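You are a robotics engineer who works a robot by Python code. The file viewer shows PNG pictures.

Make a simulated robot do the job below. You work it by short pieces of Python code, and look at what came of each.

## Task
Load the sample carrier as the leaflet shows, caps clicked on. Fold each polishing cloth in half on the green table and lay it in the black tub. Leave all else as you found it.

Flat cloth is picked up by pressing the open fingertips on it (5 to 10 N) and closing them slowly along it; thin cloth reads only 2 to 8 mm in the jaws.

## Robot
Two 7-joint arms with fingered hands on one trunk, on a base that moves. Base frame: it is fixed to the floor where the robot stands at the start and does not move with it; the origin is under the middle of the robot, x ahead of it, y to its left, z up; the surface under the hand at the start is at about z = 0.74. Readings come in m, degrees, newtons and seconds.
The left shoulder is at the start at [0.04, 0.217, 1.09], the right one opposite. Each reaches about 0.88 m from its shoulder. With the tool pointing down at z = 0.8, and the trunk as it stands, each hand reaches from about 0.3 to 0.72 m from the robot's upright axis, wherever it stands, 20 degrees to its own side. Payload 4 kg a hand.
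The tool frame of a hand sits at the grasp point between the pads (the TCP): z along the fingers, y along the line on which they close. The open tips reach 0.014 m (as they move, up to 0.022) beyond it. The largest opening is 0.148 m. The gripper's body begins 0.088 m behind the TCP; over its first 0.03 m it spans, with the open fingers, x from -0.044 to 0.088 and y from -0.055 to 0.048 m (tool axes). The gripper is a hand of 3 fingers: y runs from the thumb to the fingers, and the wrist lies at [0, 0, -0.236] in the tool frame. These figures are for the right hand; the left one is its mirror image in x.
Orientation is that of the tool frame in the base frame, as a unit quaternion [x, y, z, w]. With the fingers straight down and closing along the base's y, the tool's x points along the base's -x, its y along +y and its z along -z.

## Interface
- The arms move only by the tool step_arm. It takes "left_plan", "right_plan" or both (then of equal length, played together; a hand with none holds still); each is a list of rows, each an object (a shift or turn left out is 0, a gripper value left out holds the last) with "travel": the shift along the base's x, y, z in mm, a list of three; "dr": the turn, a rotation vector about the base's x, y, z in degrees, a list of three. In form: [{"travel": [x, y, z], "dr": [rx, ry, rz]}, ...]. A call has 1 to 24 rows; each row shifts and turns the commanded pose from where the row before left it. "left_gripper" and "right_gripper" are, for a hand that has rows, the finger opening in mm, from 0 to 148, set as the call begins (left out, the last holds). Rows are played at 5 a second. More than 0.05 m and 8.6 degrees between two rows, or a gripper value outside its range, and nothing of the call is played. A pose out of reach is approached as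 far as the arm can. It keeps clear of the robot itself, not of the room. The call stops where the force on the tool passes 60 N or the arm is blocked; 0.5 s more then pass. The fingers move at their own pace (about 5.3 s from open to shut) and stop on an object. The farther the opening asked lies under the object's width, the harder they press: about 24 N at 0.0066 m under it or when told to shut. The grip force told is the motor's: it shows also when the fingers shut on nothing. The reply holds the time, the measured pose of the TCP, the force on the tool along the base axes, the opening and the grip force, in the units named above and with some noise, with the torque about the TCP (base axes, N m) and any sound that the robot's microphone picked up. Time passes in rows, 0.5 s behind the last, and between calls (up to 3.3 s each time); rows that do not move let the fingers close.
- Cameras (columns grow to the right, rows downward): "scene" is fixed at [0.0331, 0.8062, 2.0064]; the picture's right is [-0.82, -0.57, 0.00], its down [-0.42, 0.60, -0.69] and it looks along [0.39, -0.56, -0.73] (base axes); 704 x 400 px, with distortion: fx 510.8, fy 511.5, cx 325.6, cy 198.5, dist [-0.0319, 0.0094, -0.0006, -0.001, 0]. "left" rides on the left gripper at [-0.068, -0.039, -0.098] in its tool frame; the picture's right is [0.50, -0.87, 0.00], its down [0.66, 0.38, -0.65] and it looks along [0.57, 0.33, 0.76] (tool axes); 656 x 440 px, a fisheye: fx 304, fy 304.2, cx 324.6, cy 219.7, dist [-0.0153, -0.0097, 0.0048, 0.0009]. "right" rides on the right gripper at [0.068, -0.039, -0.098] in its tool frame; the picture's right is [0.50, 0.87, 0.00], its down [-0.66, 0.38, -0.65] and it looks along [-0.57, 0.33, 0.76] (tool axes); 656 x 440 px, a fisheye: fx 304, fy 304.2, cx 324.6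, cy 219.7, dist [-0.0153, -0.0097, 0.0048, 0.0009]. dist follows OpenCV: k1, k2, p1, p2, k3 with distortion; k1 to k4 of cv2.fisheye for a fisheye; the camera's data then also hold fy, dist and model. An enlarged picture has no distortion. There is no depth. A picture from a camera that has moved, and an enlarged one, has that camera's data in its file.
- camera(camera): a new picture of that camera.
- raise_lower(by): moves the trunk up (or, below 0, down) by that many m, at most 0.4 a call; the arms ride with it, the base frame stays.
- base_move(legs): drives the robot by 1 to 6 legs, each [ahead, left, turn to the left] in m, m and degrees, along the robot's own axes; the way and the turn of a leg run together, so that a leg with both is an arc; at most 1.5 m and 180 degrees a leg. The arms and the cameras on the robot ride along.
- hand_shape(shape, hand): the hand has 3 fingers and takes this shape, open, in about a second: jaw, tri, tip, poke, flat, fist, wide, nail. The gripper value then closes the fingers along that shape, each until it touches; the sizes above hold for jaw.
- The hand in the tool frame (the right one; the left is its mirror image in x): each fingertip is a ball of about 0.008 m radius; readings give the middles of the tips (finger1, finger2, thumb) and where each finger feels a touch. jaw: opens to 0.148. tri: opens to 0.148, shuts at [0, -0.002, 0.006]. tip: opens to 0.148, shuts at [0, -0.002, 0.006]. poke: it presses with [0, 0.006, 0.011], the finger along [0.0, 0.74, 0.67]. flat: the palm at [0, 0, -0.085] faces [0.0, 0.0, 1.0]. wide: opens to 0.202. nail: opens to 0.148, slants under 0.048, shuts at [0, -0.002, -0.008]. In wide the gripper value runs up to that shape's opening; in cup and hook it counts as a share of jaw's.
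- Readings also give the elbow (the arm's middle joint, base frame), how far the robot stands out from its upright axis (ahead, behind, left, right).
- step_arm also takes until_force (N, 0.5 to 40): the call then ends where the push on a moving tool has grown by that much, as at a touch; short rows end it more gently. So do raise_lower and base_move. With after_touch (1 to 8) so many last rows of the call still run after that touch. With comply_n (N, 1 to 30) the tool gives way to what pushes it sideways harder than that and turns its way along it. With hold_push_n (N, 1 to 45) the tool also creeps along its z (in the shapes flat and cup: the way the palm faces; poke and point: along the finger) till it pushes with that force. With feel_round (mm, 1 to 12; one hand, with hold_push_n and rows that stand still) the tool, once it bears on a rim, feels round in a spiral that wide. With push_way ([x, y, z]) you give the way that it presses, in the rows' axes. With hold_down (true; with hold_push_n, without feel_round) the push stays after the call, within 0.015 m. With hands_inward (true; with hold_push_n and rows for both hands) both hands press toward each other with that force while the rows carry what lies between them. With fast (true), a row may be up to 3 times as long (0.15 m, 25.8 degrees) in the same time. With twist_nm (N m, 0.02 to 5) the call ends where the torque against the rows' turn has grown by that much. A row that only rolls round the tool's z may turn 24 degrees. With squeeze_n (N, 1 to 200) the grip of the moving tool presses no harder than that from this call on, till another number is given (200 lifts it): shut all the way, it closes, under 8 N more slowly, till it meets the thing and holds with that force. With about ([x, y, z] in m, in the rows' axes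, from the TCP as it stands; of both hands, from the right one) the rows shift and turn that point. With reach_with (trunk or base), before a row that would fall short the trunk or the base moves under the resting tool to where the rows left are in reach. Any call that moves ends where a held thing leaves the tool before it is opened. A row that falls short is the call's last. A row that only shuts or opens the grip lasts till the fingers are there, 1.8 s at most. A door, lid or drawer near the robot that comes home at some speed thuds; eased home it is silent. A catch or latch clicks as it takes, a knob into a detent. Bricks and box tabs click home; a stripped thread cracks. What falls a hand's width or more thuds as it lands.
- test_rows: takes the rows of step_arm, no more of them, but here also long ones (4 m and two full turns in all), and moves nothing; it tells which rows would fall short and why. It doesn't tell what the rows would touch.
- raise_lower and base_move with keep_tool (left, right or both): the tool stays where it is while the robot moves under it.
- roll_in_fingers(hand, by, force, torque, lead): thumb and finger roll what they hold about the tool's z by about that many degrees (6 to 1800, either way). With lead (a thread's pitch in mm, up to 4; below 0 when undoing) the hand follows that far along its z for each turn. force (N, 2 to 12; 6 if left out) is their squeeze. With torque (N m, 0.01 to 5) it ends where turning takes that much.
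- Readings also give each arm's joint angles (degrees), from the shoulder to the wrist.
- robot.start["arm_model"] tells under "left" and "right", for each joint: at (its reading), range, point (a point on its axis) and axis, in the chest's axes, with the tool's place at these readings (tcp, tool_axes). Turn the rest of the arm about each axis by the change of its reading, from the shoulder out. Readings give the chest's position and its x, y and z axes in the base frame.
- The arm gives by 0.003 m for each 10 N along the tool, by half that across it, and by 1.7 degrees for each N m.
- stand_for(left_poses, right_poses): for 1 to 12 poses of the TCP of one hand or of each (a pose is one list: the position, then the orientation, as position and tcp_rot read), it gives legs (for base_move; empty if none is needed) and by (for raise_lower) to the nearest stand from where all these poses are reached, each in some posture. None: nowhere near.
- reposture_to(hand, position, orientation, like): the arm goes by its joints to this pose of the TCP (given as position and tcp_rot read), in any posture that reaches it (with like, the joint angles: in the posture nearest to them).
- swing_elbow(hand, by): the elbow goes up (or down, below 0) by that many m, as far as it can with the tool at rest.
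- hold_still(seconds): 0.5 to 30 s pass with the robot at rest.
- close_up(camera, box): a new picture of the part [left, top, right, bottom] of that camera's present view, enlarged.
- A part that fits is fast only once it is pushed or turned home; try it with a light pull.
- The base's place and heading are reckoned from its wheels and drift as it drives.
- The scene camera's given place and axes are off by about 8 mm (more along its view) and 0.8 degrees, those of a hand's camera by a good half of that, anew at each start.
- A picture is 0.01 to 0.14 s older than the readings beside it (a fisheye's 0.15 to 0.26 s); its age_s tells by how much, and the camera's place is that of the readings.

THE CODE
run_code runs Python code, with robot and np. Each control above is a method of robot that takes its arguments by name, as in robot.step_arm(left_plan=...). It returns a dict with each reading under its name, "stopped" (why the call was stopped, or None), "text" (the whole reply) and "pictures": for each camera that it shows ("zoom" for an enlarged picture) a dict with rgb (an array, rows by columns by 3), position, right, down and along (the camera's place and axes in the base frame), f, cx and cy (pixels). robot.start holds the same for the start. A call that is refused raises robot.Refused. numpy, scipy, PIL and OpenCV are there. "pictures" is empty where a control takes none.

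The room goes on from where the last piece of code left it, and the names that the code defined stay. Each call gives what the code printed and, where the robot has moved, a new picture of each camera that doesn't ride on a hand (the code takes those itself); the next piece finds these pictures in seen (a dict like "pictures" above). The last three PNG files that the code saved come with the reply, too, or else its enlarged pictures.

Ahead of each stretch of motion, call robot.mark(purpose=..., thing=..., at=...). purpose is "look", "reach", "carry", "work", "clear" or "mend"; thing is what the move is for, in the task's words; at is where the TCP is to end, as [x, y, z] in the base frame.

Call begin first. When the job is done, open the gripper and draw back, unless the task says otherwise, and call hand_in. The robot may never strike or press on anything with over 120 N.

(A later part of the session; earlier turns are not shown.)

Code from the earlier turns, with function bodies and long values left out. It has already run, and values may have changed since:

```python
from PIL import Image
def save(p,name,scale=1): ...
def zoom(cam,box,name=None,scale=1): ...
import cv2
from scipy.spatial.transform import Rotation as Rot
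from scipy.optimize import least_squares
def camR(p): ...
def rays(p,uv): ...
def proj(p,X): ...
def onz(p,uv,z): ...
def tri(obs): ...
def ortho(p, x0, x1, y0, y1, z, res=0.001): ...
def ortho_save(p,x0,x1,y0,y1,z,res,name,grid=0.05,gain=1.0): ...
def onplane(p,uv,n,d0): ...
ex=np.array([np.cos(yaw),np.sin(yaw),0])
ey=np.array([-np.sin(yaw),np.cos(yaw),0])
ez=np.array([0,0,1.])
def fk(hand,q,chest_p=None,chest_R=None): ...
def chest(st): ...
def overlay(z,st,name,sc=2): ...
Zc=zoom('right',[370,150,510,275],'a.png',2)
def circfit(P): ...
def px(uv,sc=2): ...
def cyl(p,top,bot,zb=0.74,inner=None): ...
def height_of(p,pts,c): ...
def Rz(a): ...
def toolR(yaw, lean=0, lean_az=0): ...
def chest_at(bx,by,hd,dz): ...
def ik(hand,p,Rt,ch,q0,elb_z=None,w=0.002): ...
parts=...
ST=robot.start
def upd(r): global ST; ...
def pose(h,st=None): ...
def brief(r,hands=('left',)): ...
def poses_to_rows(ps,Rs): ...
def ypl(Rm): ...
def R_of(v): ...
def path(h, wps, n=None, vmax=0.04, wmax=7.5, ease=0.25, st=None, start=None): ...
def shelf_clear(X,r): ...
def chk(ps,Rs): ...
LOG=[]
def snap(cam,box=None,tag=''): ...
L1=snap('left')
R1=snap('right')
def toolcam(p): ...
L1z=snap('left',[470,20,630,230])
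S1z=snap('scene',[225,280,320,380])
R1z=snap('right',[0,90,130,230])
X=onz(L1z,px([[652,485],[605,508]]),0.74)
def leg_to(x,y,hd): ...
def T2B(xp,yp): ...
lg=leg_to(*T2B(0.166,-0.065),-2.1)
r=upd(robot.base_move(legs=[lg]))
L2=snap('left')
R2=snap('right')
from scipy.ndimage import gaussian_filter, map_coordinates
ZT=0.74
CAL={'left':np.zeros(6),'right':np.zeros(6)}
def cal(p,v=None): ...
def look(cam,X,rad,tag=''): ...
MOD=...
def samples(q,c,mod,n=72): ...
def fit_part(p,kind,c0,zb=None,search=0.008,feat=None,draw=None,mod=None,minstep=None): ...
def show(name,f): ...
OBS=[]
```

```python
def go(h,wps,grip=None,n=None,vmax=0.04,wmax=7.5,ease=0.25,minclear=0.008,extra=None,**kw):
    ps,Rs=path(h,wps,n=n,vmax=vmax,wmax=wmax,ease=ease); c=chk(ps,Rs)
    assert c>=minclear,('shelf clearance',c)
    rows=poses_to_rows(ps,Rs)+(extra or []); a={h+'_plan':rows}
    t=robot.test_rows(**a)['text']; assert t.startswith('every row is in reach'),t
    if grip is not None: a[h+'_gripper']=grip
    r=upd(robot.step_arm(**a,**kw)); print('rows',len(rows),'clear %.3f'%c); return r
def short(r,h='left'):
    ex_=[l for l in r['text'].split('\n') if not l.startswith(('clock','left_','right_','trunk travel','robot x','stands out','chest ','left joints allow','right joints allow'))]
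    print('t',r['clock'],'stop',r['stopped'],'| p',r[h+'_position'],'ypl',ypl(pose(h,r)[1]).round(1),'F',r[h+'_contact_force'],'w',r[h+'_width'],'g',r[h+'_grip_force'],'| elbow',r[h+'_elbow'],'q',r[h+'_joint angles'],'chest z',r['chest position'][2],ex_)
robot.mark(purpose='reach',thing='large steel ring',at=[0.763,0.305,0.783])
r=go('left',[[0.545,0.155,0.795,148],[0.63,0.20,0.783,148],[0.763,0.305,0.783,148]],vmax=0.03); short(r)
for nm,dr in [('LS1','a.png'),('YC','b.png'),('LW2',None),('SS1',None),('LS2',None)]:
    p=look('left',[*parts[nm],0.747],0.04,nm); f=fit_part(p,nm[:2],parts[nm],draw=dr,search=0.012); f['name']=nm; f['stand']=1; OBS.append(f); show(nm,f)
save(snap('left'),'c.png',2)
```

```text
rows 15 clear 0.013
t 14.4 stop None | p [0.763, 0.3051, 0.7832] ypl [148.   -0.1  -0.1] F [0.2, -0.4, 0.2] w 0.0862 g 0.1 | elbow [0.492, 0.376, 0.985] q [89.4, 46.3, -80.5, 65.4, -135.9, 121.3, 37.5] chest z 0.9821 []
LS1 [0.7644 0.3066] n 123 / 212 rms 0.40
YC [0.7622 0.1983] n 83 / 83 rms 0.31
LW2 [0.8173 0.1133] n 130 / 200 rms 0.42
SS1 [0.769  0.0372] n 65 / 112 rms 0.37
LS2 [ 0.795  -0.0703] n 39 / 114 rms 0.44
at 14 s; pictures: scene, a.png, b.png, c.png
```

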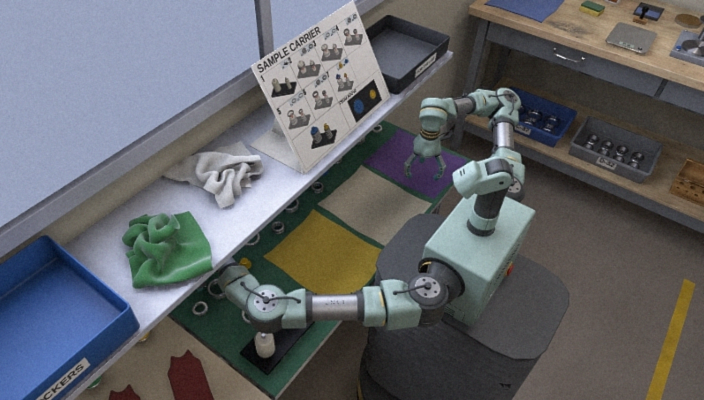

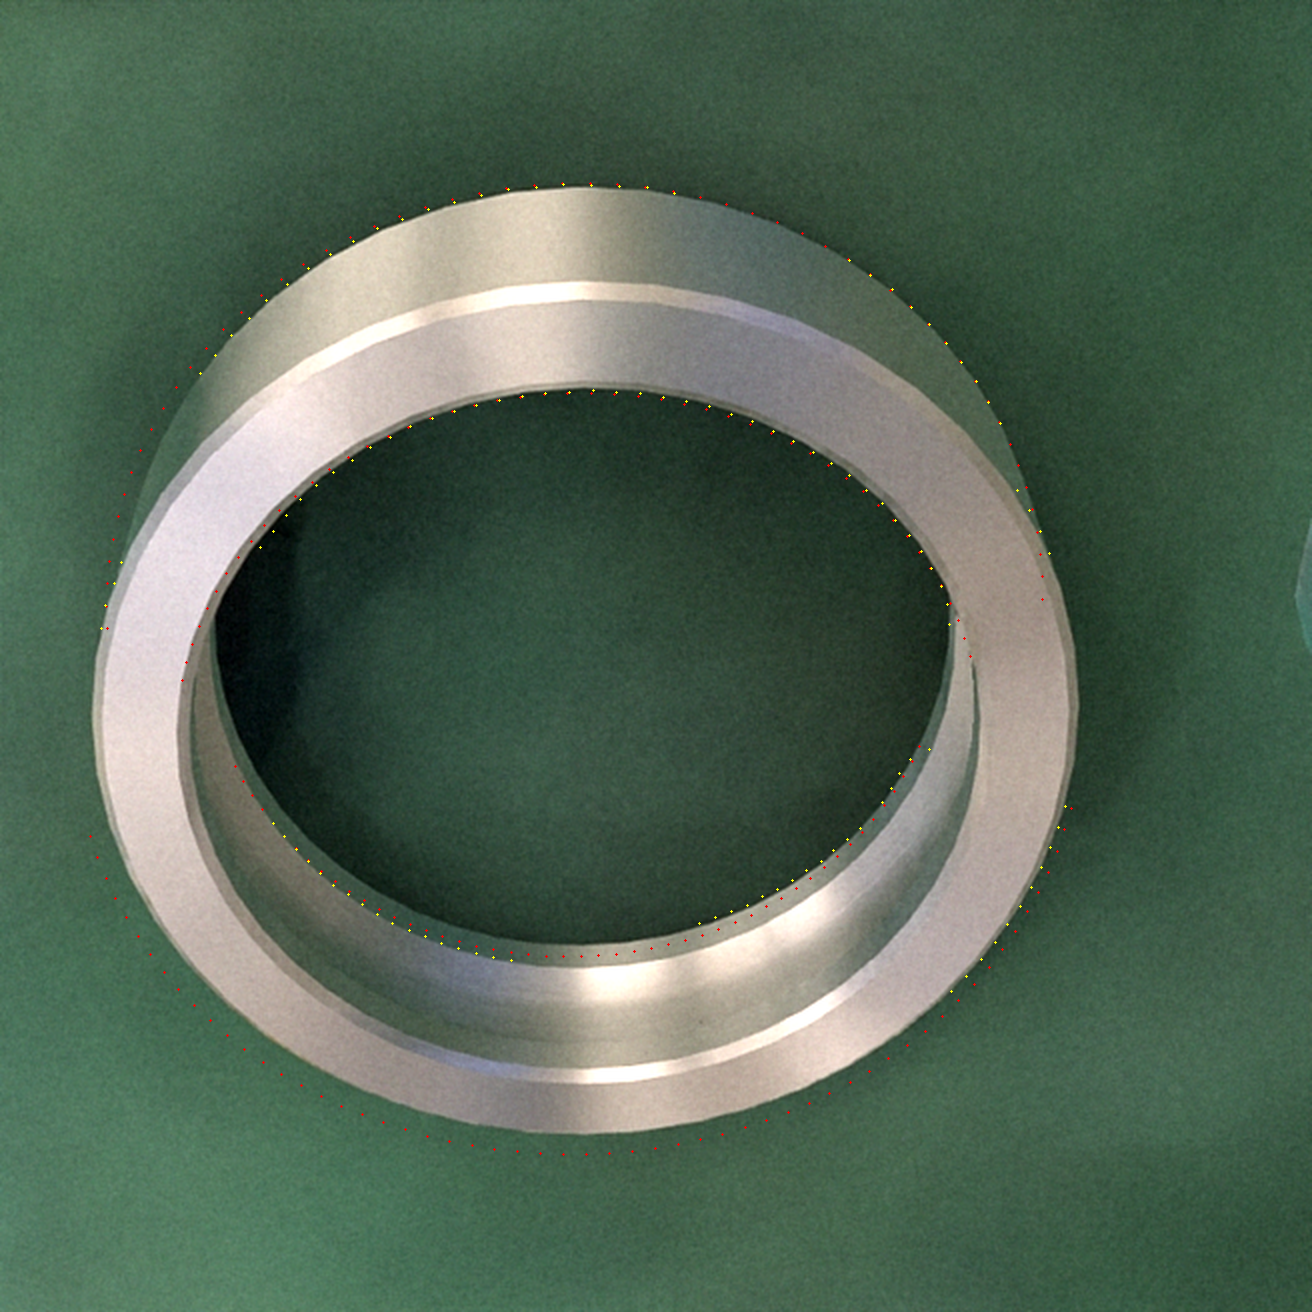

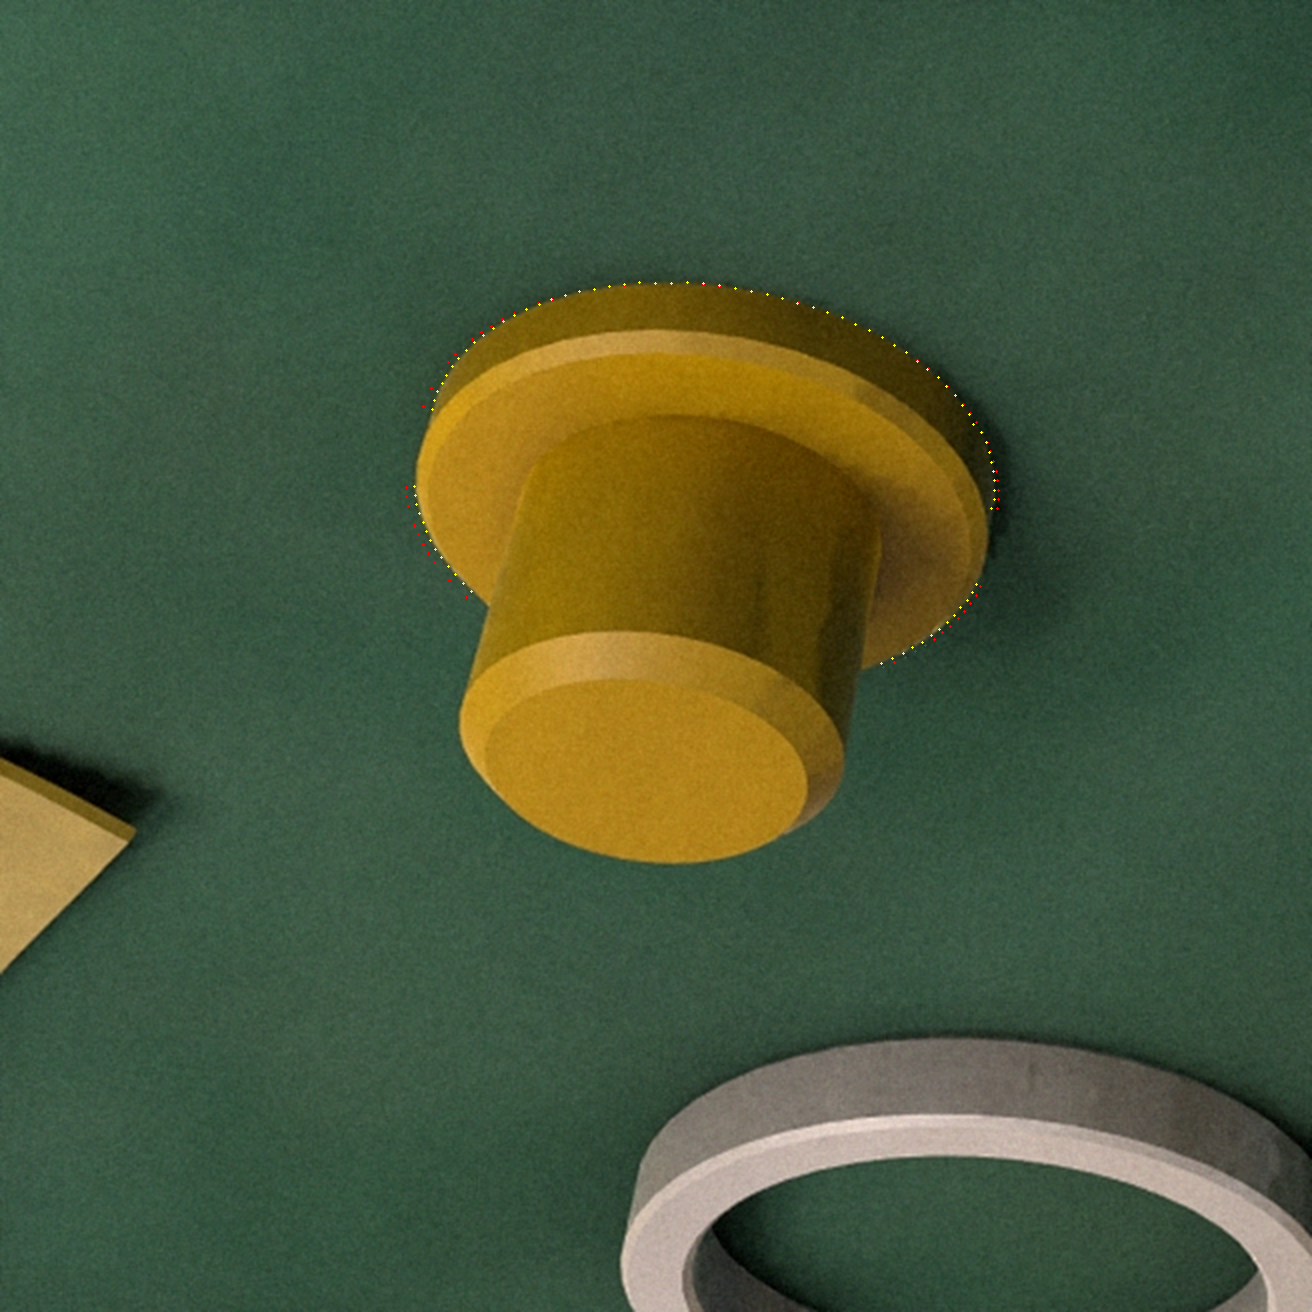

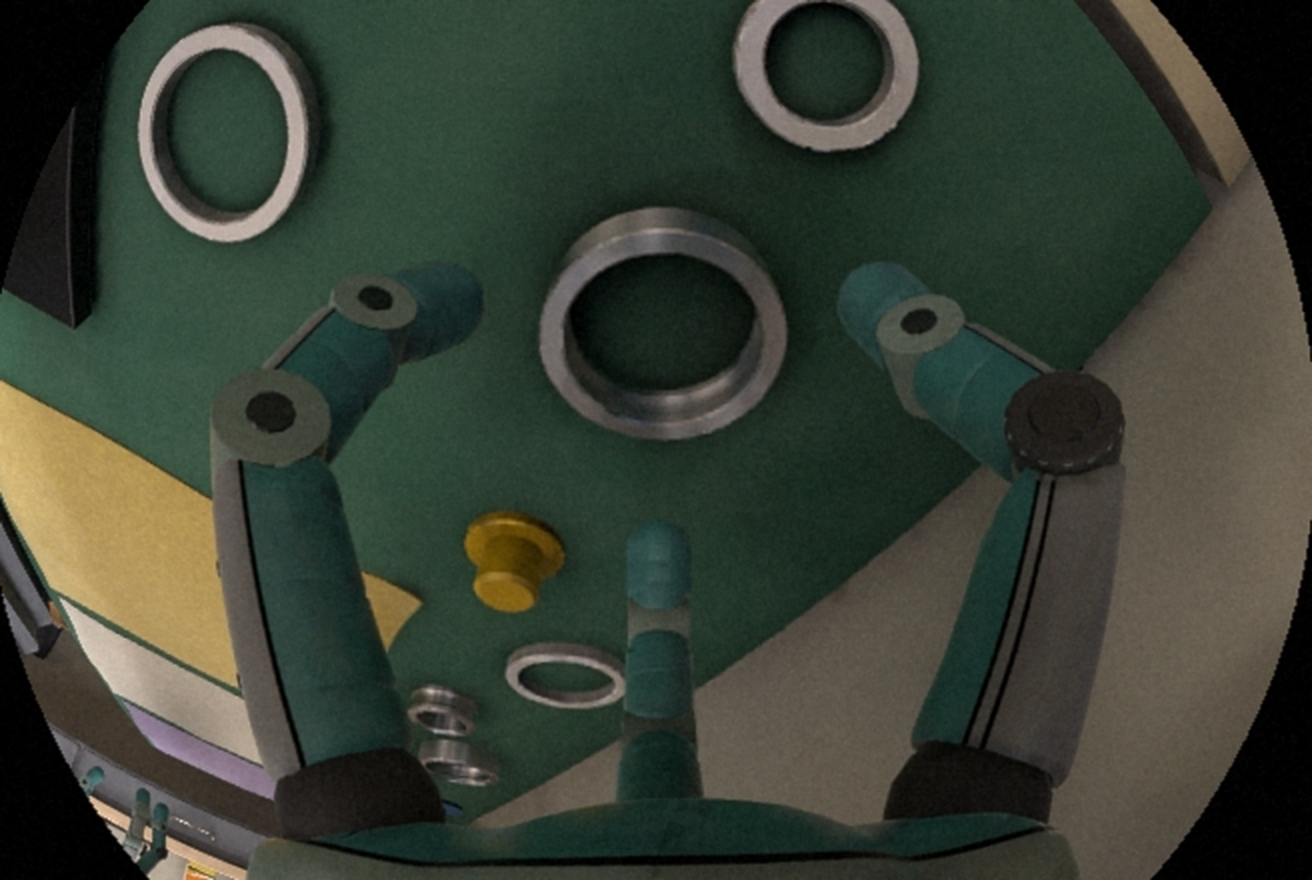

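```python
def geo_(q,c,S,Rm=None):
    U=S[:,4:7]; Tn=np.c_[-S[:,5],S[:,4],0*S[:,4]]; up=ez
    if Rm is not None: U=U@Rm.T; Tn=Tn@Rm.T; up=Rm@ez
    X=c+S[:,1:2]*U+np.outer(S[:,2],up); uv=proj(q,X)
    T=proj(q,X+1e-4*Tn)-uv; N=np.c_[T[:,1],-T[:,0]]; N/=np.linalg.norm(N,axis=1)[:,None]
    N*=np.sign((N*(proj(q,X+1e-4*U)-uv)).sum(1))[:,None]
    return uv,N
def f_chroma(sm):
    ch=sm/(sm.sum(2,keepdims=True)+6); return ch[...,0]-ch[...,1]
def f_blue(sm):
    ch=sm/(sm.sum(2,keepdims=True)+6); return ch[...,2]-ch[...,1]
def f_log(sm): return np.log(sm.mean(2)+8)
def fit_part(p,kind,c0,zb=None,search=0.008,feat=None,draw=None,mod=None,freez=False,tilt=False,rngs=(2.0,1.3,0.9),q=None,mask=None):
    q=q or cal(p); zb=ZT if zb is None else zb; mod=mod or MOD[kind]; c=np.array([c0[0],c0[1],zb],float); tl=np.zeros(2)
    im=np.asarray(p['rgb']).astype(float); sc=np.linalg.norm(np.diff(proj(q,[c,c+0.001*np.array(q['right'])]),axis=0))
    sm=gaussian_filter(im,(max(0.8,0.15*sc),)*2+(0,))
    F=(feat or (f_blue if kind=='BC' else f_chroma))(sm); H,W=F.shape
    at=lambda uv: map_coordinates(F,[uv[...,1],uv[...,0]],order=1,mode='nearest')
    step=lambda d,sg: np.where(sg==0,np.abs(d),d*sg)
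    S=samples(q,c,mod); w=max(1.2,0.4*sc); RM=lambda t: Rot.from_rotvec([t[0],t[1],0]).as_matrix()
    if search>0:
        best=(-1e9,c); g=np.arange(-search,search+1e-9,0.001); ww=max(2,1.2*sc)
        for dx in g:
            for dy in g:
                cc=c+[dx,dy,0]; uv,N=geo_(q,cc,S); s=step(at(uv-ww*N)-at(uv+ww*N),S[:,3]).mean()
                if s>best[0]: best=(s,cc)
        c=best[1]
    for rng in rngs:
        S=samples(q,c,mod,120); uv,N=geo_(q,c,S,RM(tl)); k=np.linspace(-rng*sc,rng*sc,41)
        P=uv[:,None]+k[None,:,None]*N[:,None]; D=step(at(P-w*0.7*N[:,None])-at(P+w*0.7*N[:,None]),S[:,3:4])
        j=D.argmax(1); st_=D.max(1)
        ok=(j>0)&(j<40)&(uv[:,0]>3)&(uv[:,0]<W-4)&(uv[:,1]>3)&(uv[:,1]<H-4)
        for i in range(len(mod)):
            m=S[:,0]==i
            if m.sum()>3: ok[m]&=st_[m]>0.35*np.percentile(st_[m],70)
        if mask is not None: ok&=mask(q,uv,S)
        E=P[np.arange(len(j)),j][ok]; So=S[ok]
        def res(v):
            uv,N=geo_(q,v[:3],So,RM(v[3:])); return np.r_[((E-uv)*N).sum(1)/sc,(v[2]-zb)*(10 if freez else 1e5),v[3:]*(1 if tilt else 1e4)]
        s=least_squares(res,np.r_[c,tl],loss='cauchy',f_scale=0.3,x_scale=[.001,.001,.001,.02,.02]); c=s.x[:3].copy(); tl=s.x[3:].copy()
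        if not freez: c[2]=zb
        if not tilt: tl[:]=0
    e=s.fun[:-3]; good=np.abs(e)<0.7
    out=dict(c=c[:2],z=c[2],tilt=np.degrees(tl),n=int(good.sum()),of=len(S),rms=float(np.sqrt(np.mean(e[good]**2))),E=E[good],S=So[good],p=p,kind=kind,sc=sc)
    if draw:
        K=1 if im.shape[1]>700 else 1.5; v=np.array(Image.fromarray(np.clip(im*1.4,0,255).astype(np.uint8)).resize((int(im.shape[1]*K),int(im.shape[0]*K)),Image.LANCZOS)).copy()
        for u in geo_(q,c,S,RM(tl))[0]: cv2.circle(v,tuple(np.round((u+.5)*K-.5).astype(int).tolist()),1,(255,0,0),-1)
        for u in E[good]: cv2.circle(v,tuple(np.round((u+.5)*K-.5).astype(int).tolist()),1,(255,255,0),-1)
        Image.fromarray(v).save(draw)
    return out
def show(name,f): print(name,f['c'],'z %.4f'%f['z'],'tilt',f['tilt'].round(1),'n',f['n'],'/',f['of'],'rms %.2f'%f['rms'])
for k in ('LS','SS'): MOD[k]=[(r,0.015 if h>0.01 else 0.001,s,g) for r,h,s,g in MOD[k]]
for nm in ('SW1','LW1'):
    p=look('left',[*parts[nm],0.747],0.04,nm); OBS.append(dict(p=p,name=nm,stand=1,kind=nm[:2],c=np.array(parts[nm])-0.002))
for i,o in enumerate(OBS):
    f=fit_part(o['p'],o['kind'],o['c'],search=0.005,freez=True,rngs=(2.5,2,1.3,0.9)); o.update(f); show('%d %s'%(i,o['name']),f)
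```

```text
0 LS1 [0.7643 0.3057] z 0.7387 tilt [0. 0.] n 110 / 186 rms 0.29
1 LW1 [0.6309 0.309 ] z 0.7384 tilt [0. 0.] n 212 / 212 rms 0.18
2 SS1 [0.7672 0.0285] z 0.7383 tilt [0. 0.] n 110 / 134 rms 0.31
3 LS2 [ 0.7991 -0.0723] z 0.7376 tilt [0. 0.] n 107 / 168 rms 0.26
4 LS1 [0.7695 0.3094] z 0.7375 tilt [0. 0.] n 102 / 188 rms 0.29
5 LW1 [0.6243 0.3121] z 0.7457 tilt [0. 0.] n 108 / 212 rms 0.27
6 SW1 [0.7522 0.3859] z 0.7478 tilt [0. 0.] n 96 / 192 rms 0.38
7 LS1 [0.7654 0.3058] z 0.7370 tilt [0. 0.] n 184 / 210 rms 0.22
8 YC [0.7629 0.1954] z 0.7374 tilt [0. 0.] n 83 / 83 rms 0.06
9 LW2 [0.8201 0.1064] z 0.7358 tilt [0. 0.] n 198 / 200 rms 0.18
10 SS1 [0.7707 0.0334] z 0.7384 tilt [0. 0.] n 104 / 112 rms 0.24
11 LS2 [ 0.7913 -0.0358] z 0.7476 tilt [0. 0.] n 33 / 114 rms 0.37
12 SW1 [0.7644 0.3846] z 0.7368 tilt [0. 0.] n 212 / 218 rms 0.13
13 LW1 [0.6311 0.3086] z 0.7364 tilt [0. 0.] n 207 / 214 rms 0.18
at 14 s; pictures: 068_zoom.png, 070_zoom.png
```

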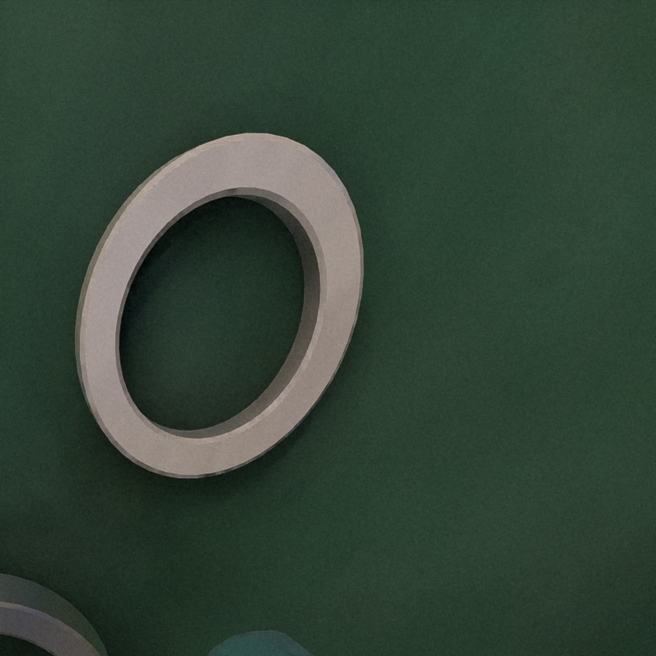

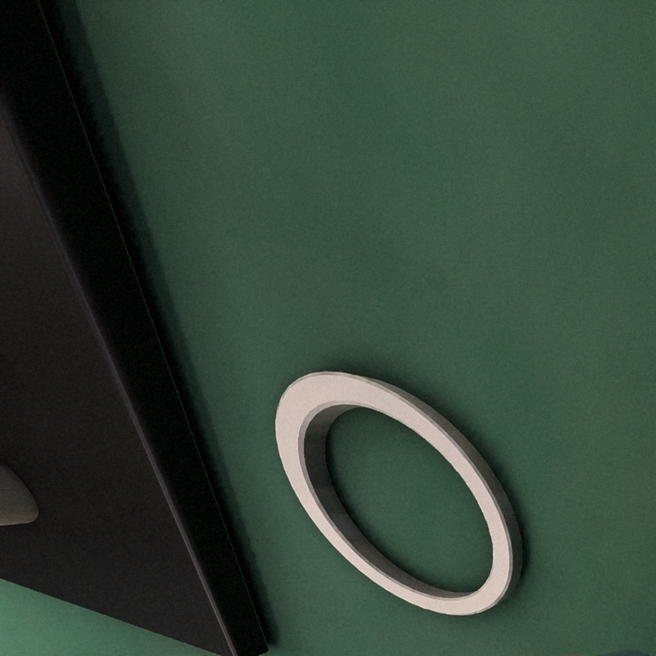

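```python
def BA(obs,cam='left',dims=True,prior_pos=0.004,extra=None,verbose=True):
    names=sorted({(o['name'],o['stand']) for o in obs}); kinds=sorted({o['kind'] for o in obs})
    keys=[]; 
    for o in obs:
        k=tuple(np.round(o['p']['position'],3)); 
        if k not in keys: keys.append(k)
        o['pk']=keys.index(k)
    x0=np.r_[CAL[cam],ZT,np.concatenate([[o for o in obs if (o['name'],o['stand'])==n][-1]['c'] for n in names]),np.zeros(3*len(kinds)),np.zeros(6*len(keys))]
    i1=7+2*len(names); i2=i1+3*len(kinds)
    def res(x,split=False):
        R_=[]
        for o in obs:
            q=cal(o['p'],x[:6]+x[i2+6*o['pk']:i2+6*o['pk']+6]); i=names.index((o['name'],o['stand'])); d=x[i1+3*kinds.index(o['kind']):][:3]
            S=o['S'].copy(); S[:,1]+=np.where(S[:,3]>=0,d[0],d[1]); S[:,2]+=np.where(S[:,2]>0.003,d[2],0)
            uv,N=geo_(q,np.r_[x[7+2*i:9+2*i],x[6]],S); R_.append(((o['E']-uv)*N).sum(1)/(0.12*o['sc']+0.5)/3)
        if split: return R_
        R_+= [x[:3]/np.radians(0.4),x[3:6]/prior_pos,[(x[6]-0.74)/0.003],x[i1:i2]/(0.0005 if dims else 1e-6),(x[i2:].reshape(-1,6)/np.r_[[np.radians(0.06)]*3,[0.0004]*3]).ravel()]
        if extra: R_.append(extra(x[:6],x[6]))
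        return np.concatenate(R_)
    s=least_squares(res,x0,loss='soft_l1',x_scale=0.001); x=s.x
    sd=np.sqrt(np.diag(np.linalg.inv(s.jac.T@s.jac)))
    if verbose:
        print('rot deg',np.degrees(x[:3]),'+-',np.degrees(sd[:3]),'\npos mm',x[3:6]*1e3,'+-',sd[3:6]*1e3,'ZT',x[6],sd[6])
        for i,n in enumerate(names): print(n,x[7+2*i:9+2*i])
        for i,k in enumerate(kinds): print(k,'dRout,dRin,dh',x[i1+3*i:i1+3*i+3]*1e3)
        print('per pose',x[i2:].reshape(-1,6)*[57.3,57.3,57.3,1e3,1e3,1e3]); print([round(float(np.sqrt(np.mean(r**2))*3),2) for r in res(x,True)])
    return x,names,kinds
use=[OBS[i] for i in (0,1,2,3,7,8,9,10,12,13)]
x,names,kinds=BA(use)
pf=LOG[-3] if LOG[-3].get('model')=='fisheye' else [p for p in LOG if p.get('model')=='fisheye'][-1]
T1=look('left',pose('left')[0]+pose('left')[1]@np.array([0,0,0.006]),0.062); 
im=np.array(Image.fromarray(T1['rgb']).resize((1312,1312),Image.LANCZOS)).copy()
for v,col in ((np.zeros(6),(255,0,0)),(x[:6],(255,255,0))):
    q=cal(T1,v); t,Rm=T1['tcp']
    for tp in T1['tips']:
        C=t+Rm@tp; d=C-q['position']; d/=np.linalg.norm(d); a=np.cross(d,ez); a/=np.linalg.norm(a); b=np.cross(d,a); tt=np.linspace(0,6.283,40)
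        for u in proj(q,C+0.008*(np.outer(np.cos(tt),a)+np.outer(np.sin(tt),b))): cv2.circle(im,tuple(np.round((u+.5)*2-.5).astype(int).tolist()),1,col,-1)
Image.fromarray(im).save('a.png')
```

```text
rot deg [-0.3006 -0.1373 -0.0862] +- [0.0608 0.1559 0.1112] 
pos mm [-0.0139  1.0732 -1.2705] +- [3.9995 3.6229 3.4099] ZT 0.7390618016096371 0.0025760997133476233
('LS1', 1) [0.7648 0.3052]
('LS2', 1) [ 0.803  -0.0756]
('LW1', 1) [0.6313 0.3083]
('LW2', 1) [0.8189 0.1058]
('SS1', 1) [0.7705 0.026 ]
('SW1', 1) [0.7641 0.3836]
('YC', 1) [0.7625 0.1933]
LS dRout,dRin,dh [-0.1689 -0.1105  0.8299]
LW dRout,dRin,dh [-0.0618 -0.0275  0.3007]
SS dRout,dRin,dh [-0.2731  0.0207  1.0884]
SW dRout,dRin,dh [ 0.0083 -0.1223 -0.5899]
YC dRout,dRin,dh [ 0.0843 -0.      0.2258]
per pose [[-0.0313  0.1062 -0.0599  0.0095  0.0416 -0.0456]
 [ 0.0241 -0.1401  0.0549 -0.0097 -0.0311  0.0333]]
[0.64, 0.53, 0.62, 0.88, 0.65, 0.27, 0.68, 1.01, 0.51, 0.65]
at 14 s; pictures: a.png
```

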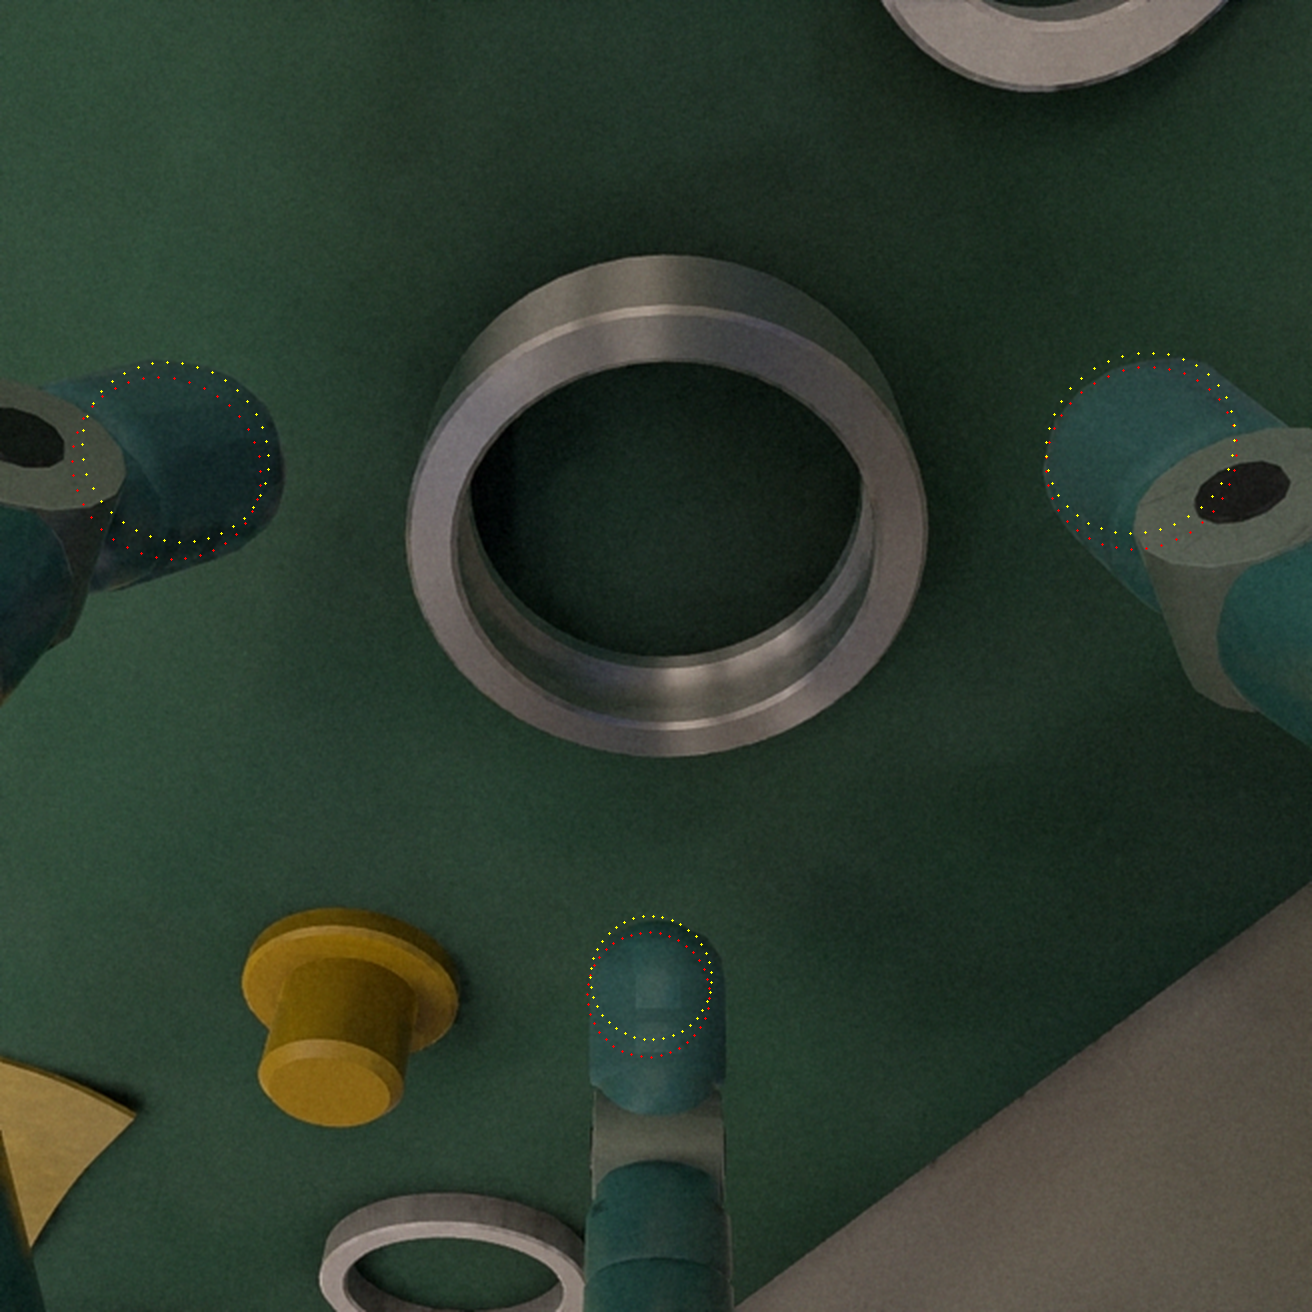

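```python
tipsil=[[[283,465],[270,405],[225,370],[170,360],[272,515],[240,550]],[[660,921],[620,932],[700,935],[590,985],[724,985]],[[1045,465],[1060,415],[1095,378],[1150,359],[1195,365],[1060,515]]]
CAMT={'left':np.array([-0.068,-0.039,-0.098]),'right':np.array([0.068,-0.039,-0.098])}
def cam_axes_tool(h):
    s=-1 if h=='left' else 1
    al=np.array([-0.5662*s,0.3269,0.7567]); ri=np.array([0.5,0.866*s,0]); al/=np.linalg.norm(al); ri/=np.linalg.norm(ri); return np.array([ri,np.cross(al,ri),al]).T
def tcp_of(p):
    Rm=camR(p)@cam_axes_tool(p['cam']).T; return np.array(p['position'])-Rm@CAMT[p['cam']],Rm
for p in (L1,L2,T1): print(tcp_of(p)[0]-p['tcp'][0],np.degrees(Rot.from_matrix(tcp_of(p)[1]@p['tcp'][1].T).as_rotvec()))
def tipres(v,zt):
    q=cal(T1,v); t,Rm=tcp_of(T1); out=[]
    for tp,uv in zip(T1['tips'],tipsil):
        d=rays(q,px(uv)); out.append((np.linalg.norm(np.cross(t+Rm@tp-q['position'],d),axis=1)-0.0086)/0.0008)
    return np.concatenate(out)
x,names,kinds=BA(use,extra=tipres); print(tipres(x[:6],0)*0.8)
CAL['left']=x[:6].copy(); ZT=float(x[6]); EST={n[0]:x[7+2*i:9+2*i].copy() for i,n in enumerate(names)}
```

```text
[-0.0014  0.0004 -0.0011] [ 0.0656 -0.0422  0.0012]
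[-0.0013  0.0005 -0.0011] [ 0.052   0.0486 -0.0012]
[-0.0012  0.0004 -0.0011] [ 0.1294 -0.0548  0.0575]
rot deg [-0.2958 -0.1226 -0.1092] +- [0.0606 0.1502 0.105 ] 
pos mm [-1.8128 -1.2725 -1.3088] +- [0.4748 0.3816 0.9689] ZT 0.7375988339166711 0.0010035901774288756
('LS1', 1) [0.7623 0.306 ]
('LS2', 1) [ 0.8006 -0.0748]
('LW1', 1) [0.6288 0.3091]
('LW2', 1) [0.8165 0.1067]
('SS1', 1) [0.7681 0.0269]
('SW1', 1) [0.7616 0.3844]
('YC', 1) [0.76   0.1941]
LS dRout,dRin,dh [-0.1744 -0.1161  0.8253]
LW dRout,dRin,dh [-0.0665 -0.0307  0.2997]
SS dRout,dRin,dh [-0.2755  0.0175  1.0846]
SW dRout,dRin,dh [ 0.0036 -0.126  -0.592 ]
YC dRout,dRin,dh [0.0808 0.     0.2249]
per pose [[-0.0356  0.1023 -0.0505  0.0199  0.0819 -0.021 ]
 [ 0.0212 -0.1493  0.062  -0.0197 -0.0592 -0.0044]]
[0.64, 0.53, 0.62, 0.88, 0.65, 0.27, 0.67, 1.02, 0.51, 0.64]
[-0.1779  0.6803  0.5915  0.5337 -0.0815  0.2212 -0.4331 -0.2626 -0.1118  0.2957  0.1828  0.1914 -0.0225 -0.1051 -0.1525 -0.093   0.3125]
at 14 s; pictures: none, as the robot has not moved
```

```python
BIAS={'left':np.array([0.0013,-0.0004,0.0011]),'right':np.zeros(3)}
def cal(p,v=None):
    if p.get('cam') not in CAL: return p
    v=CAL[p['cam']] if v is None else v
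    q=dict(p); Rm=camR(p); Rn=Rm@Rot.from_rotvec(v[:3]).as_matrix()
    q['position']=np.array(p['position'])+Rm@v[3:]+BIAS[p['cam']]; q['right'],q['down'],q['along']=Rn.T; q['cam']=None
    return q
def tcp_of(p):
    Rm=camR(p)@cam_axes_tool(p['cam']).T; return np.array(p['position'])-Rm@CAMT[p['cam']]+BIAS[p['cam']],Rm
ZT+=0.0011; EST={k:v+BIAS['left'][:2] for k,v in EST.items()}
MOD['LS']=[(0.0309,0.0156,'far',1),(0.0309,0.001,'near',1),(0.0247,0.0156,'innear',-1),(0.0247,0.001,'infar',-1)]
MOD['SS']=[(0.021,0.0156,'far',1),(0.021,0.001,'near',1),(0.015,0.0156,'innear',-1),(0.015,0.001,'infar',-1)]
ZERO={'travel':[0,0,0],'dr':[0,0,0]}
def tips_centre(h='left',st=None):
    T=np.array((st or ST)[h+'_fingertips']); c,r_,_=circfit(T); return c,r_,T[:,2]
robot.mark(purpose='reach',thing='large steel ring',at=[*EST['LS1'],ZT+0.016])
r=go('left',[[*EST['LS1'],ZT+0.0162,148]],grip=72,n=4); short(r)
r=upd(robot.step_arm(left_plan=[ZERO],left_gripper=40,squeeze_n=16)); short(r); print(r['left_fingertips'],tips_centre()); print(r['text'])
H1=look('left',[*EST['LS1'],ZT+0.008],0.045); f=fit_part(H1,'LS',EST['LS1'],search=0.003,freez=True,draw='a.png'); show('held',f)
```

```text
rows 4 clear 0.016
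t 15.6 stop None | p [0.7627, 0.3054, 0.7554] ypl [148.1  -0.1  -0.1] F [-0.4, 0.7, 0.5] w 0.0707 g 0.1 | elbow [0.49, 0.378, 0.969] q [85.8, 46.4, -79.2, 65.9, -135.6, 117.9, 39.5] chest z 0.9821 []
t 16.7 stop None | p [0.7628, 0.3054, 0.7548] ypl [148.1  -0.1  -0.1] F [0.0, 0.1, 0.3] w 0.0559 g 16.4 | elbow [0.49, 0.377, 0.968] q [85.8, 46.4, -79.2, 65.9, -135.6, 117.9, 39.5] chest z 0.9821 []
[[-0.0308, 0.0171, 0.0061], [0.0297, 0.0172, 0.0049], [0.0, -0.0349, 0.007]] (array([-0.0005, -0.0001]), np.float64(0.03481655095551324), array([0.0061, 0.0049, 0.007 ]))
clock: 16.7
left_position: [0.7628, 0.3054, 0.7548]
left_tcp_rot: [0.961, -0.275, -0.001, 0.001]
left_contact_force: [0.0, 0.1, 0.3]
left_mean force: [-0.1, 0.34, 0.6]
left_torque: [-0.01, 0.0, 0.02]
left_width: 0.0559
left_grip_force: 16.4
left_shape: jaw
left_fingertips: [[-0.0308, 0.0171, 0.0061], [0.0297, 0.0172, 0.0049], [0.0, -0.0349, 0.007]]
left_touch: [[-0.027, 0.0152, 0.0064], [0.0253, 0.0155, 0.0051], [-0.0007, -0.0297, 0.0054]]
left_joint angles: [85.8, 46.4, -79.2, 65.9, -135.6, 117.9, 39.5]
left_elbow: [0.49, 0.377, 0.968]
right_position: [0.4758, -0.3846, 0.8505]
right_tcp_rot: [-0.258, 0.966, 0.003, 0.0]
right_contact_force: [-0.1, -0.1, 0.2]
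right_mean force: [-0.01, 0.11, 0.08]
right_torque: [0.04, 0.0, 0.02]
right_width: 0.0862
right_grip_force: 0.0
right_shape: jaw
right_fingertips: [[0.044, 0.0245, 0.0071], [-0.0434, 0.0246, 0.0064], [0.0001, -0.0507, 0.006]]
right_joint angles: [105.2, 68.1, -83.8, 134.3, -115.0, 124.4, 82.6]
right_elbow: [0.335, -0.622, 1.029]
left joints allow a turn about the tool's z of: [220.0, -140.0]
trunk travel left (down, up): [-0.153, 0.353]
robot x, y, heading: [0.1591, -0.0674, -1.9]
stands out: [0.64, 0.28, 0.53, 0.61]
chest position: [0.1635, -0.0705, 0.9821]
chest axes: [[0.9992, -0.0402, -0.0042], [0.0402, 0.9992, -0.0001], [0.0042, -0.0001, 1.0]]
held [0.7627 0.3046] z 0.7384 tilt [0. 0.] n 177 / 206 rms 0.14
at 17 s; pictures: scene, a.png
```

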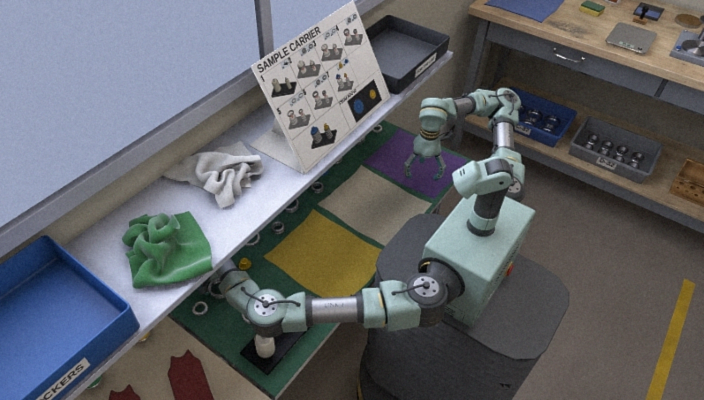

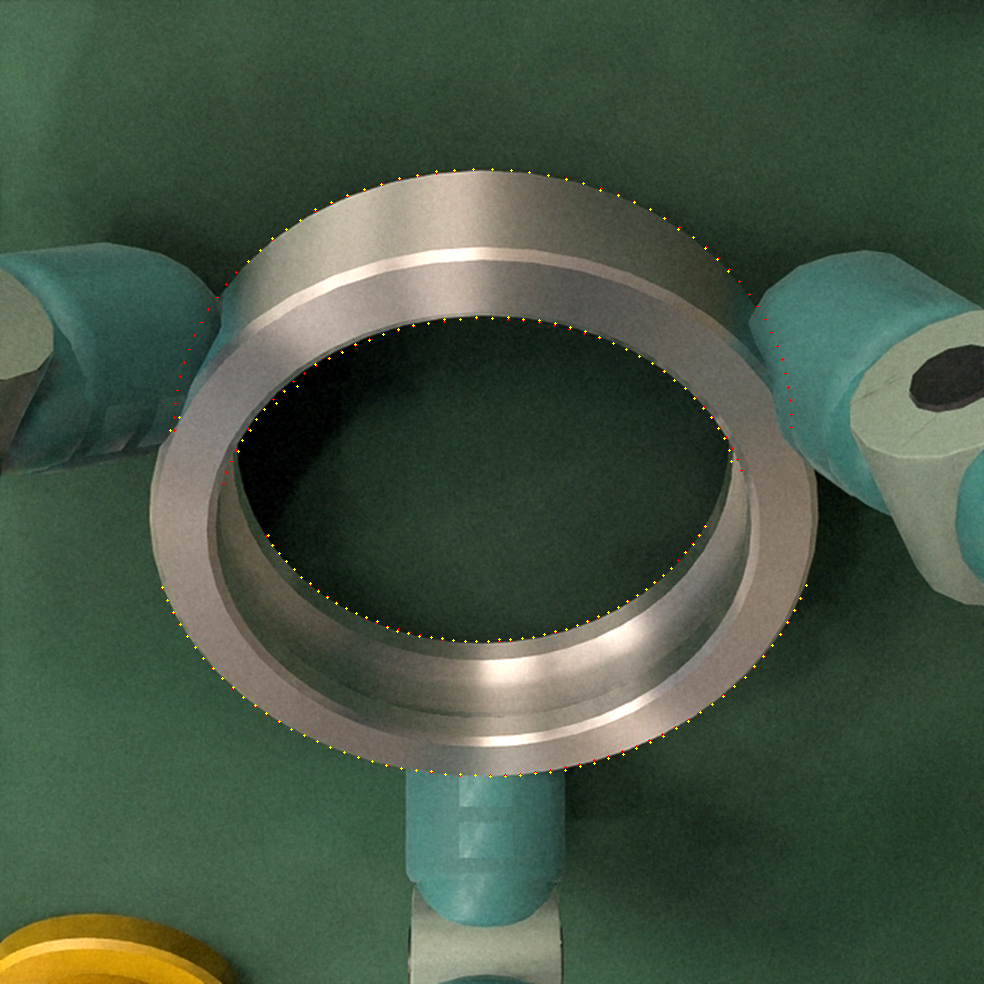

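```python
POST={'PL':np.array([0.526,0.377]),'PS':np.array([0.5225,0.2665])}
OBST={'PL':[(0.0315,0.819),(0.007,0.831)],'PS':[(0.0215,0.819),(0.007,0.831)]}
LYING={k:np.array(v) for k,v in parts.items()}; LYING.update(EST); LYING.pop('LS1')
DIM={'LS':(0.031,0.016),'SS':(0.0215,0.016),'LW':(0.031,0.0075),'SW':(0.0215,0.0075),'YC':(0.019,0.026),'BC':(0.029,0.026)}
def hand_spheres(h,w,held=None,hz=0.016):
    S=[]; rt=w/2+0.008
    for az in (30,150,270):
        u=np.array([np.cos(np.radians(az)),np.sin(np.radians(az)),0])
        ch=[(rt,0.006,0.009),(rt+0.008,-0.012,0.010),(0.064,-0.045,0.011),(0.045,-0.09,0.014)]
        for a,b in zip(ch[:-1],ch[1:]):
            for t in (0,0.5):
                r_,z_,rad=np.array(a)*(1-t)+np.array(b)*t; S.append([*(u*r_+ez*z_),rad])
        S.append([*(u*0.035+ez*-0.105),0.022])
    S.append([*(CAMT[h]*[1.1,1.1,1.08]),0.02])
    if held:
        R_,H_=DIM[held]
        for az in range(0,360,30): S.append([(R_-0.003)*np.cos(np.radians(az)),(R_-0.003)*np.sin(np.radians(az)),hz-0.003,0.0035])
    return np.array(S)
def cyl_d(X,c,r_,zt):
    dr=np.linalg.norm(X[:,:2]-c,axis=1)-r_; dz=X[:,2]-zt
    return np.where((dr>0)&(dz>0),np.hypot(dr,dz),np.maximum(dr,dz))
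def clearances(h,ps,Rs,w,held=None,skip=(),hz=0.016):
    S=hand_spheres(h,w,held,hz); out={}
    def put(k,v,i):
        if k not in out or v<out[k][0]: out[k]=(round(float(v),4),round(i,1))
    for i in np.arange(0,len(ps)-0.99,0.25):
        a=min(int(i),len(ps)-2); t=i-a; p=ps[a]*(1-t)+ps[a+1]*t; Rm=Rot.from_rotvec(t*Rot.from_matrix(Rs[a+1]@Rs[a].T).as_rotvec()).as_matrix()@Rs[a]
        X=p+S[:,:3]@Rm.T; i=float(i)
        put('shelf',shelf_clear(p-0.236*Rm[:,2],0.052),i); put('wall',min((0.882-X@ex-S[:,3]).min(),0.882-(p-0.236*Rm[:,2])@ex-0.052),i); put('table',(X[:,2]-ZT-S[:,3]).min(),i)
        for k in POST:
            if k not in skip: put(k,min((cyl_d(X,POST[k],r_,zt)-S[:,3]).min() for r_,zt in OBST[k]),i)
        for k,c in LYING.items():
            if k not in skip: put(k,(cyl_d(X,c,DIM[k[:2]][0],ZT+DIM[k[:2]][1])-S[:,3]).min(),i)
    return {k:v for k,v in out.items() if v[0]<0.03}
wps=[[0.748,0.311,0.779,148,2,0],[0.675,0.345,0.795,148,24,0],[0.632,0.367,0.846,148,26,0],[0.575,0.376,0.868,148,12,0],[*POST['PL'],0.857,148,0,0]]
ps,Rs=path('left',wps,vmax=0.035); print(len(ps)-1,clearances('left',ps,Rs,0.062,'LS')); print(robot.test_rows(left_plan=poses_to_rows(ps,Rs))['text'])
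for p_,R_ in zip(ps,Rs): print(p_,ypl(R_).round(1),(p_-0.236*R_[:,2]))
```

```text
13 {'shelf': (0.016, 3.0), 'table': (-0.0005, 0.0), 'PL': (0.0141, 11.5), 'LW1': (0.0173, 5.0), 'SW1': (0.0188, 0.5)}
every row is in reach
left fingertips at the last pose, as now bent (base frame): [[0.49, 0.379, 0.851], [0.543, 0.347, 0.852], [0.545, 0.407, 0.851]]
[0.7628 0.3054 0.7548] [148.1  -0.1  -0.1] [0.7634 0.3057 0.9908]
[0.7579 0.3072 0.7653] [148.    0.4  -0. ] [0.7562 0.3073 1.0013]
[0.7467 0.3115 0.7796] [148.    2.2   0. ] [0.7375 0.3115 1.0154]
[0.7281 0.3196 0.7852] [148.    7.8   0. ] [0.696  0.3196 1.019 ]
[0.7099 0.3281 0.7877] [148.   14.6   0. ] [0.6503 0.3281 1.0161]
[0.689  0.3382 0.7909] [148.   21.5   0. ] [0.6025 0.3382 1.0105]
[0.664  0.3511 0.8043] [148.   24.8   0. ] [0.565  0.3511 1.0186]
[0.6471 0.3611 0.8296] [148.   25.7   0. ] [0.5446 0.3611 1.0422]
[0.6246 0.3688 0.8505] [148.   25.4   0. ] [0.5233 0.3688 1.0636]
[0.5992 0.3737 0.863 ] [148.   19.1   0. ] [0.5221 0.3737 1.086 ]
[0.5761 0.376  0.868 ] [148.   12.3   0. ] [0.5259 0.376  1.0986]
[0.553  0.3767 0.8661] [148.    6.6   0. ] [0.5258 0.3767 1.1005]
[0.5362 0.3769 0.8615] [148.    2.5   0. ] [0.5259 0.3769 1.0973]
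[0.526 0.377 0.857] [148.   0.   0.] [0.526 0.377 1.093]
at 17 s; pictures: scene
```

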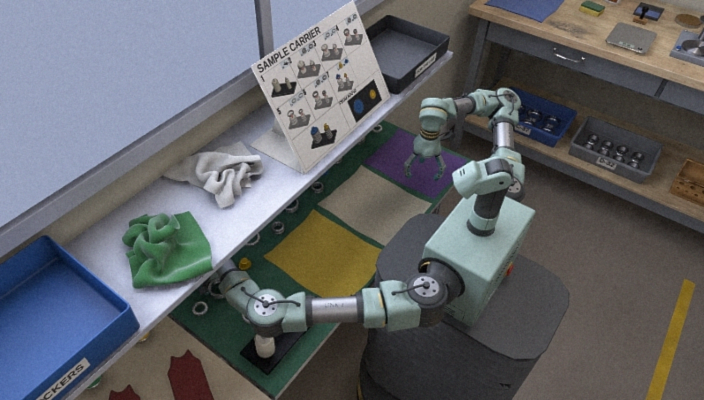

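```python
robot.mark(purpose='carry',thing='large steel ring onto the large post',at=[*POST['PL'],0.857])
r=go('left',wps,n=18); short(r); print(r.get('left_touch'),r['left_fingertips'])
H2=look('left',[*POST['PL'],0.81],0.07); save(H2,'a.png',2)
t,Rm=tcp_of(H2); f=fit_part(H2,'LS',t[:2],zb=t[2]-0.0164,search=0.002,freez=True,tilt=True,feat=f_log,mod=[(0.0302,0.0162,'all',0),(0.0256,0.0162,'all',0)],draw='b.png',rngs=(1.2,0.8,0.5)); show('held',f); print(t)
```

```text
rows 18 clear 0.016
t 20.9 stop None | p [0.5267, 0.3776, 0.857] ypl [148.2   0.3   0. ] F [0.4, 0.4, -1.3] w 0.0559 g 16.4 | elbow [0.294, 0.501, 0.992] q [87.3, 83.1, -64.7, 114.2, -137.1, 142.9, 36.9] chest z 0.9821 []
[[-0.0271, 0.0156, 0.0053], [0.0246, 0.0147, 0.0054], [-0.0001, -0.0301, 0.0062]] [[-0.0311, 0.0187, 0.0053], [0.0297, 0.0172, 0.0049], [0.0, -0.0349, 0.007]]
held [0.5269 0.3766] z 0.8408 tilt [ 0.3 -0. ] n 164 / 240 rms 0.18
[0.5267 0.3775 0.8568]
at 21 s; pictures: scene, a.png, b.png
```

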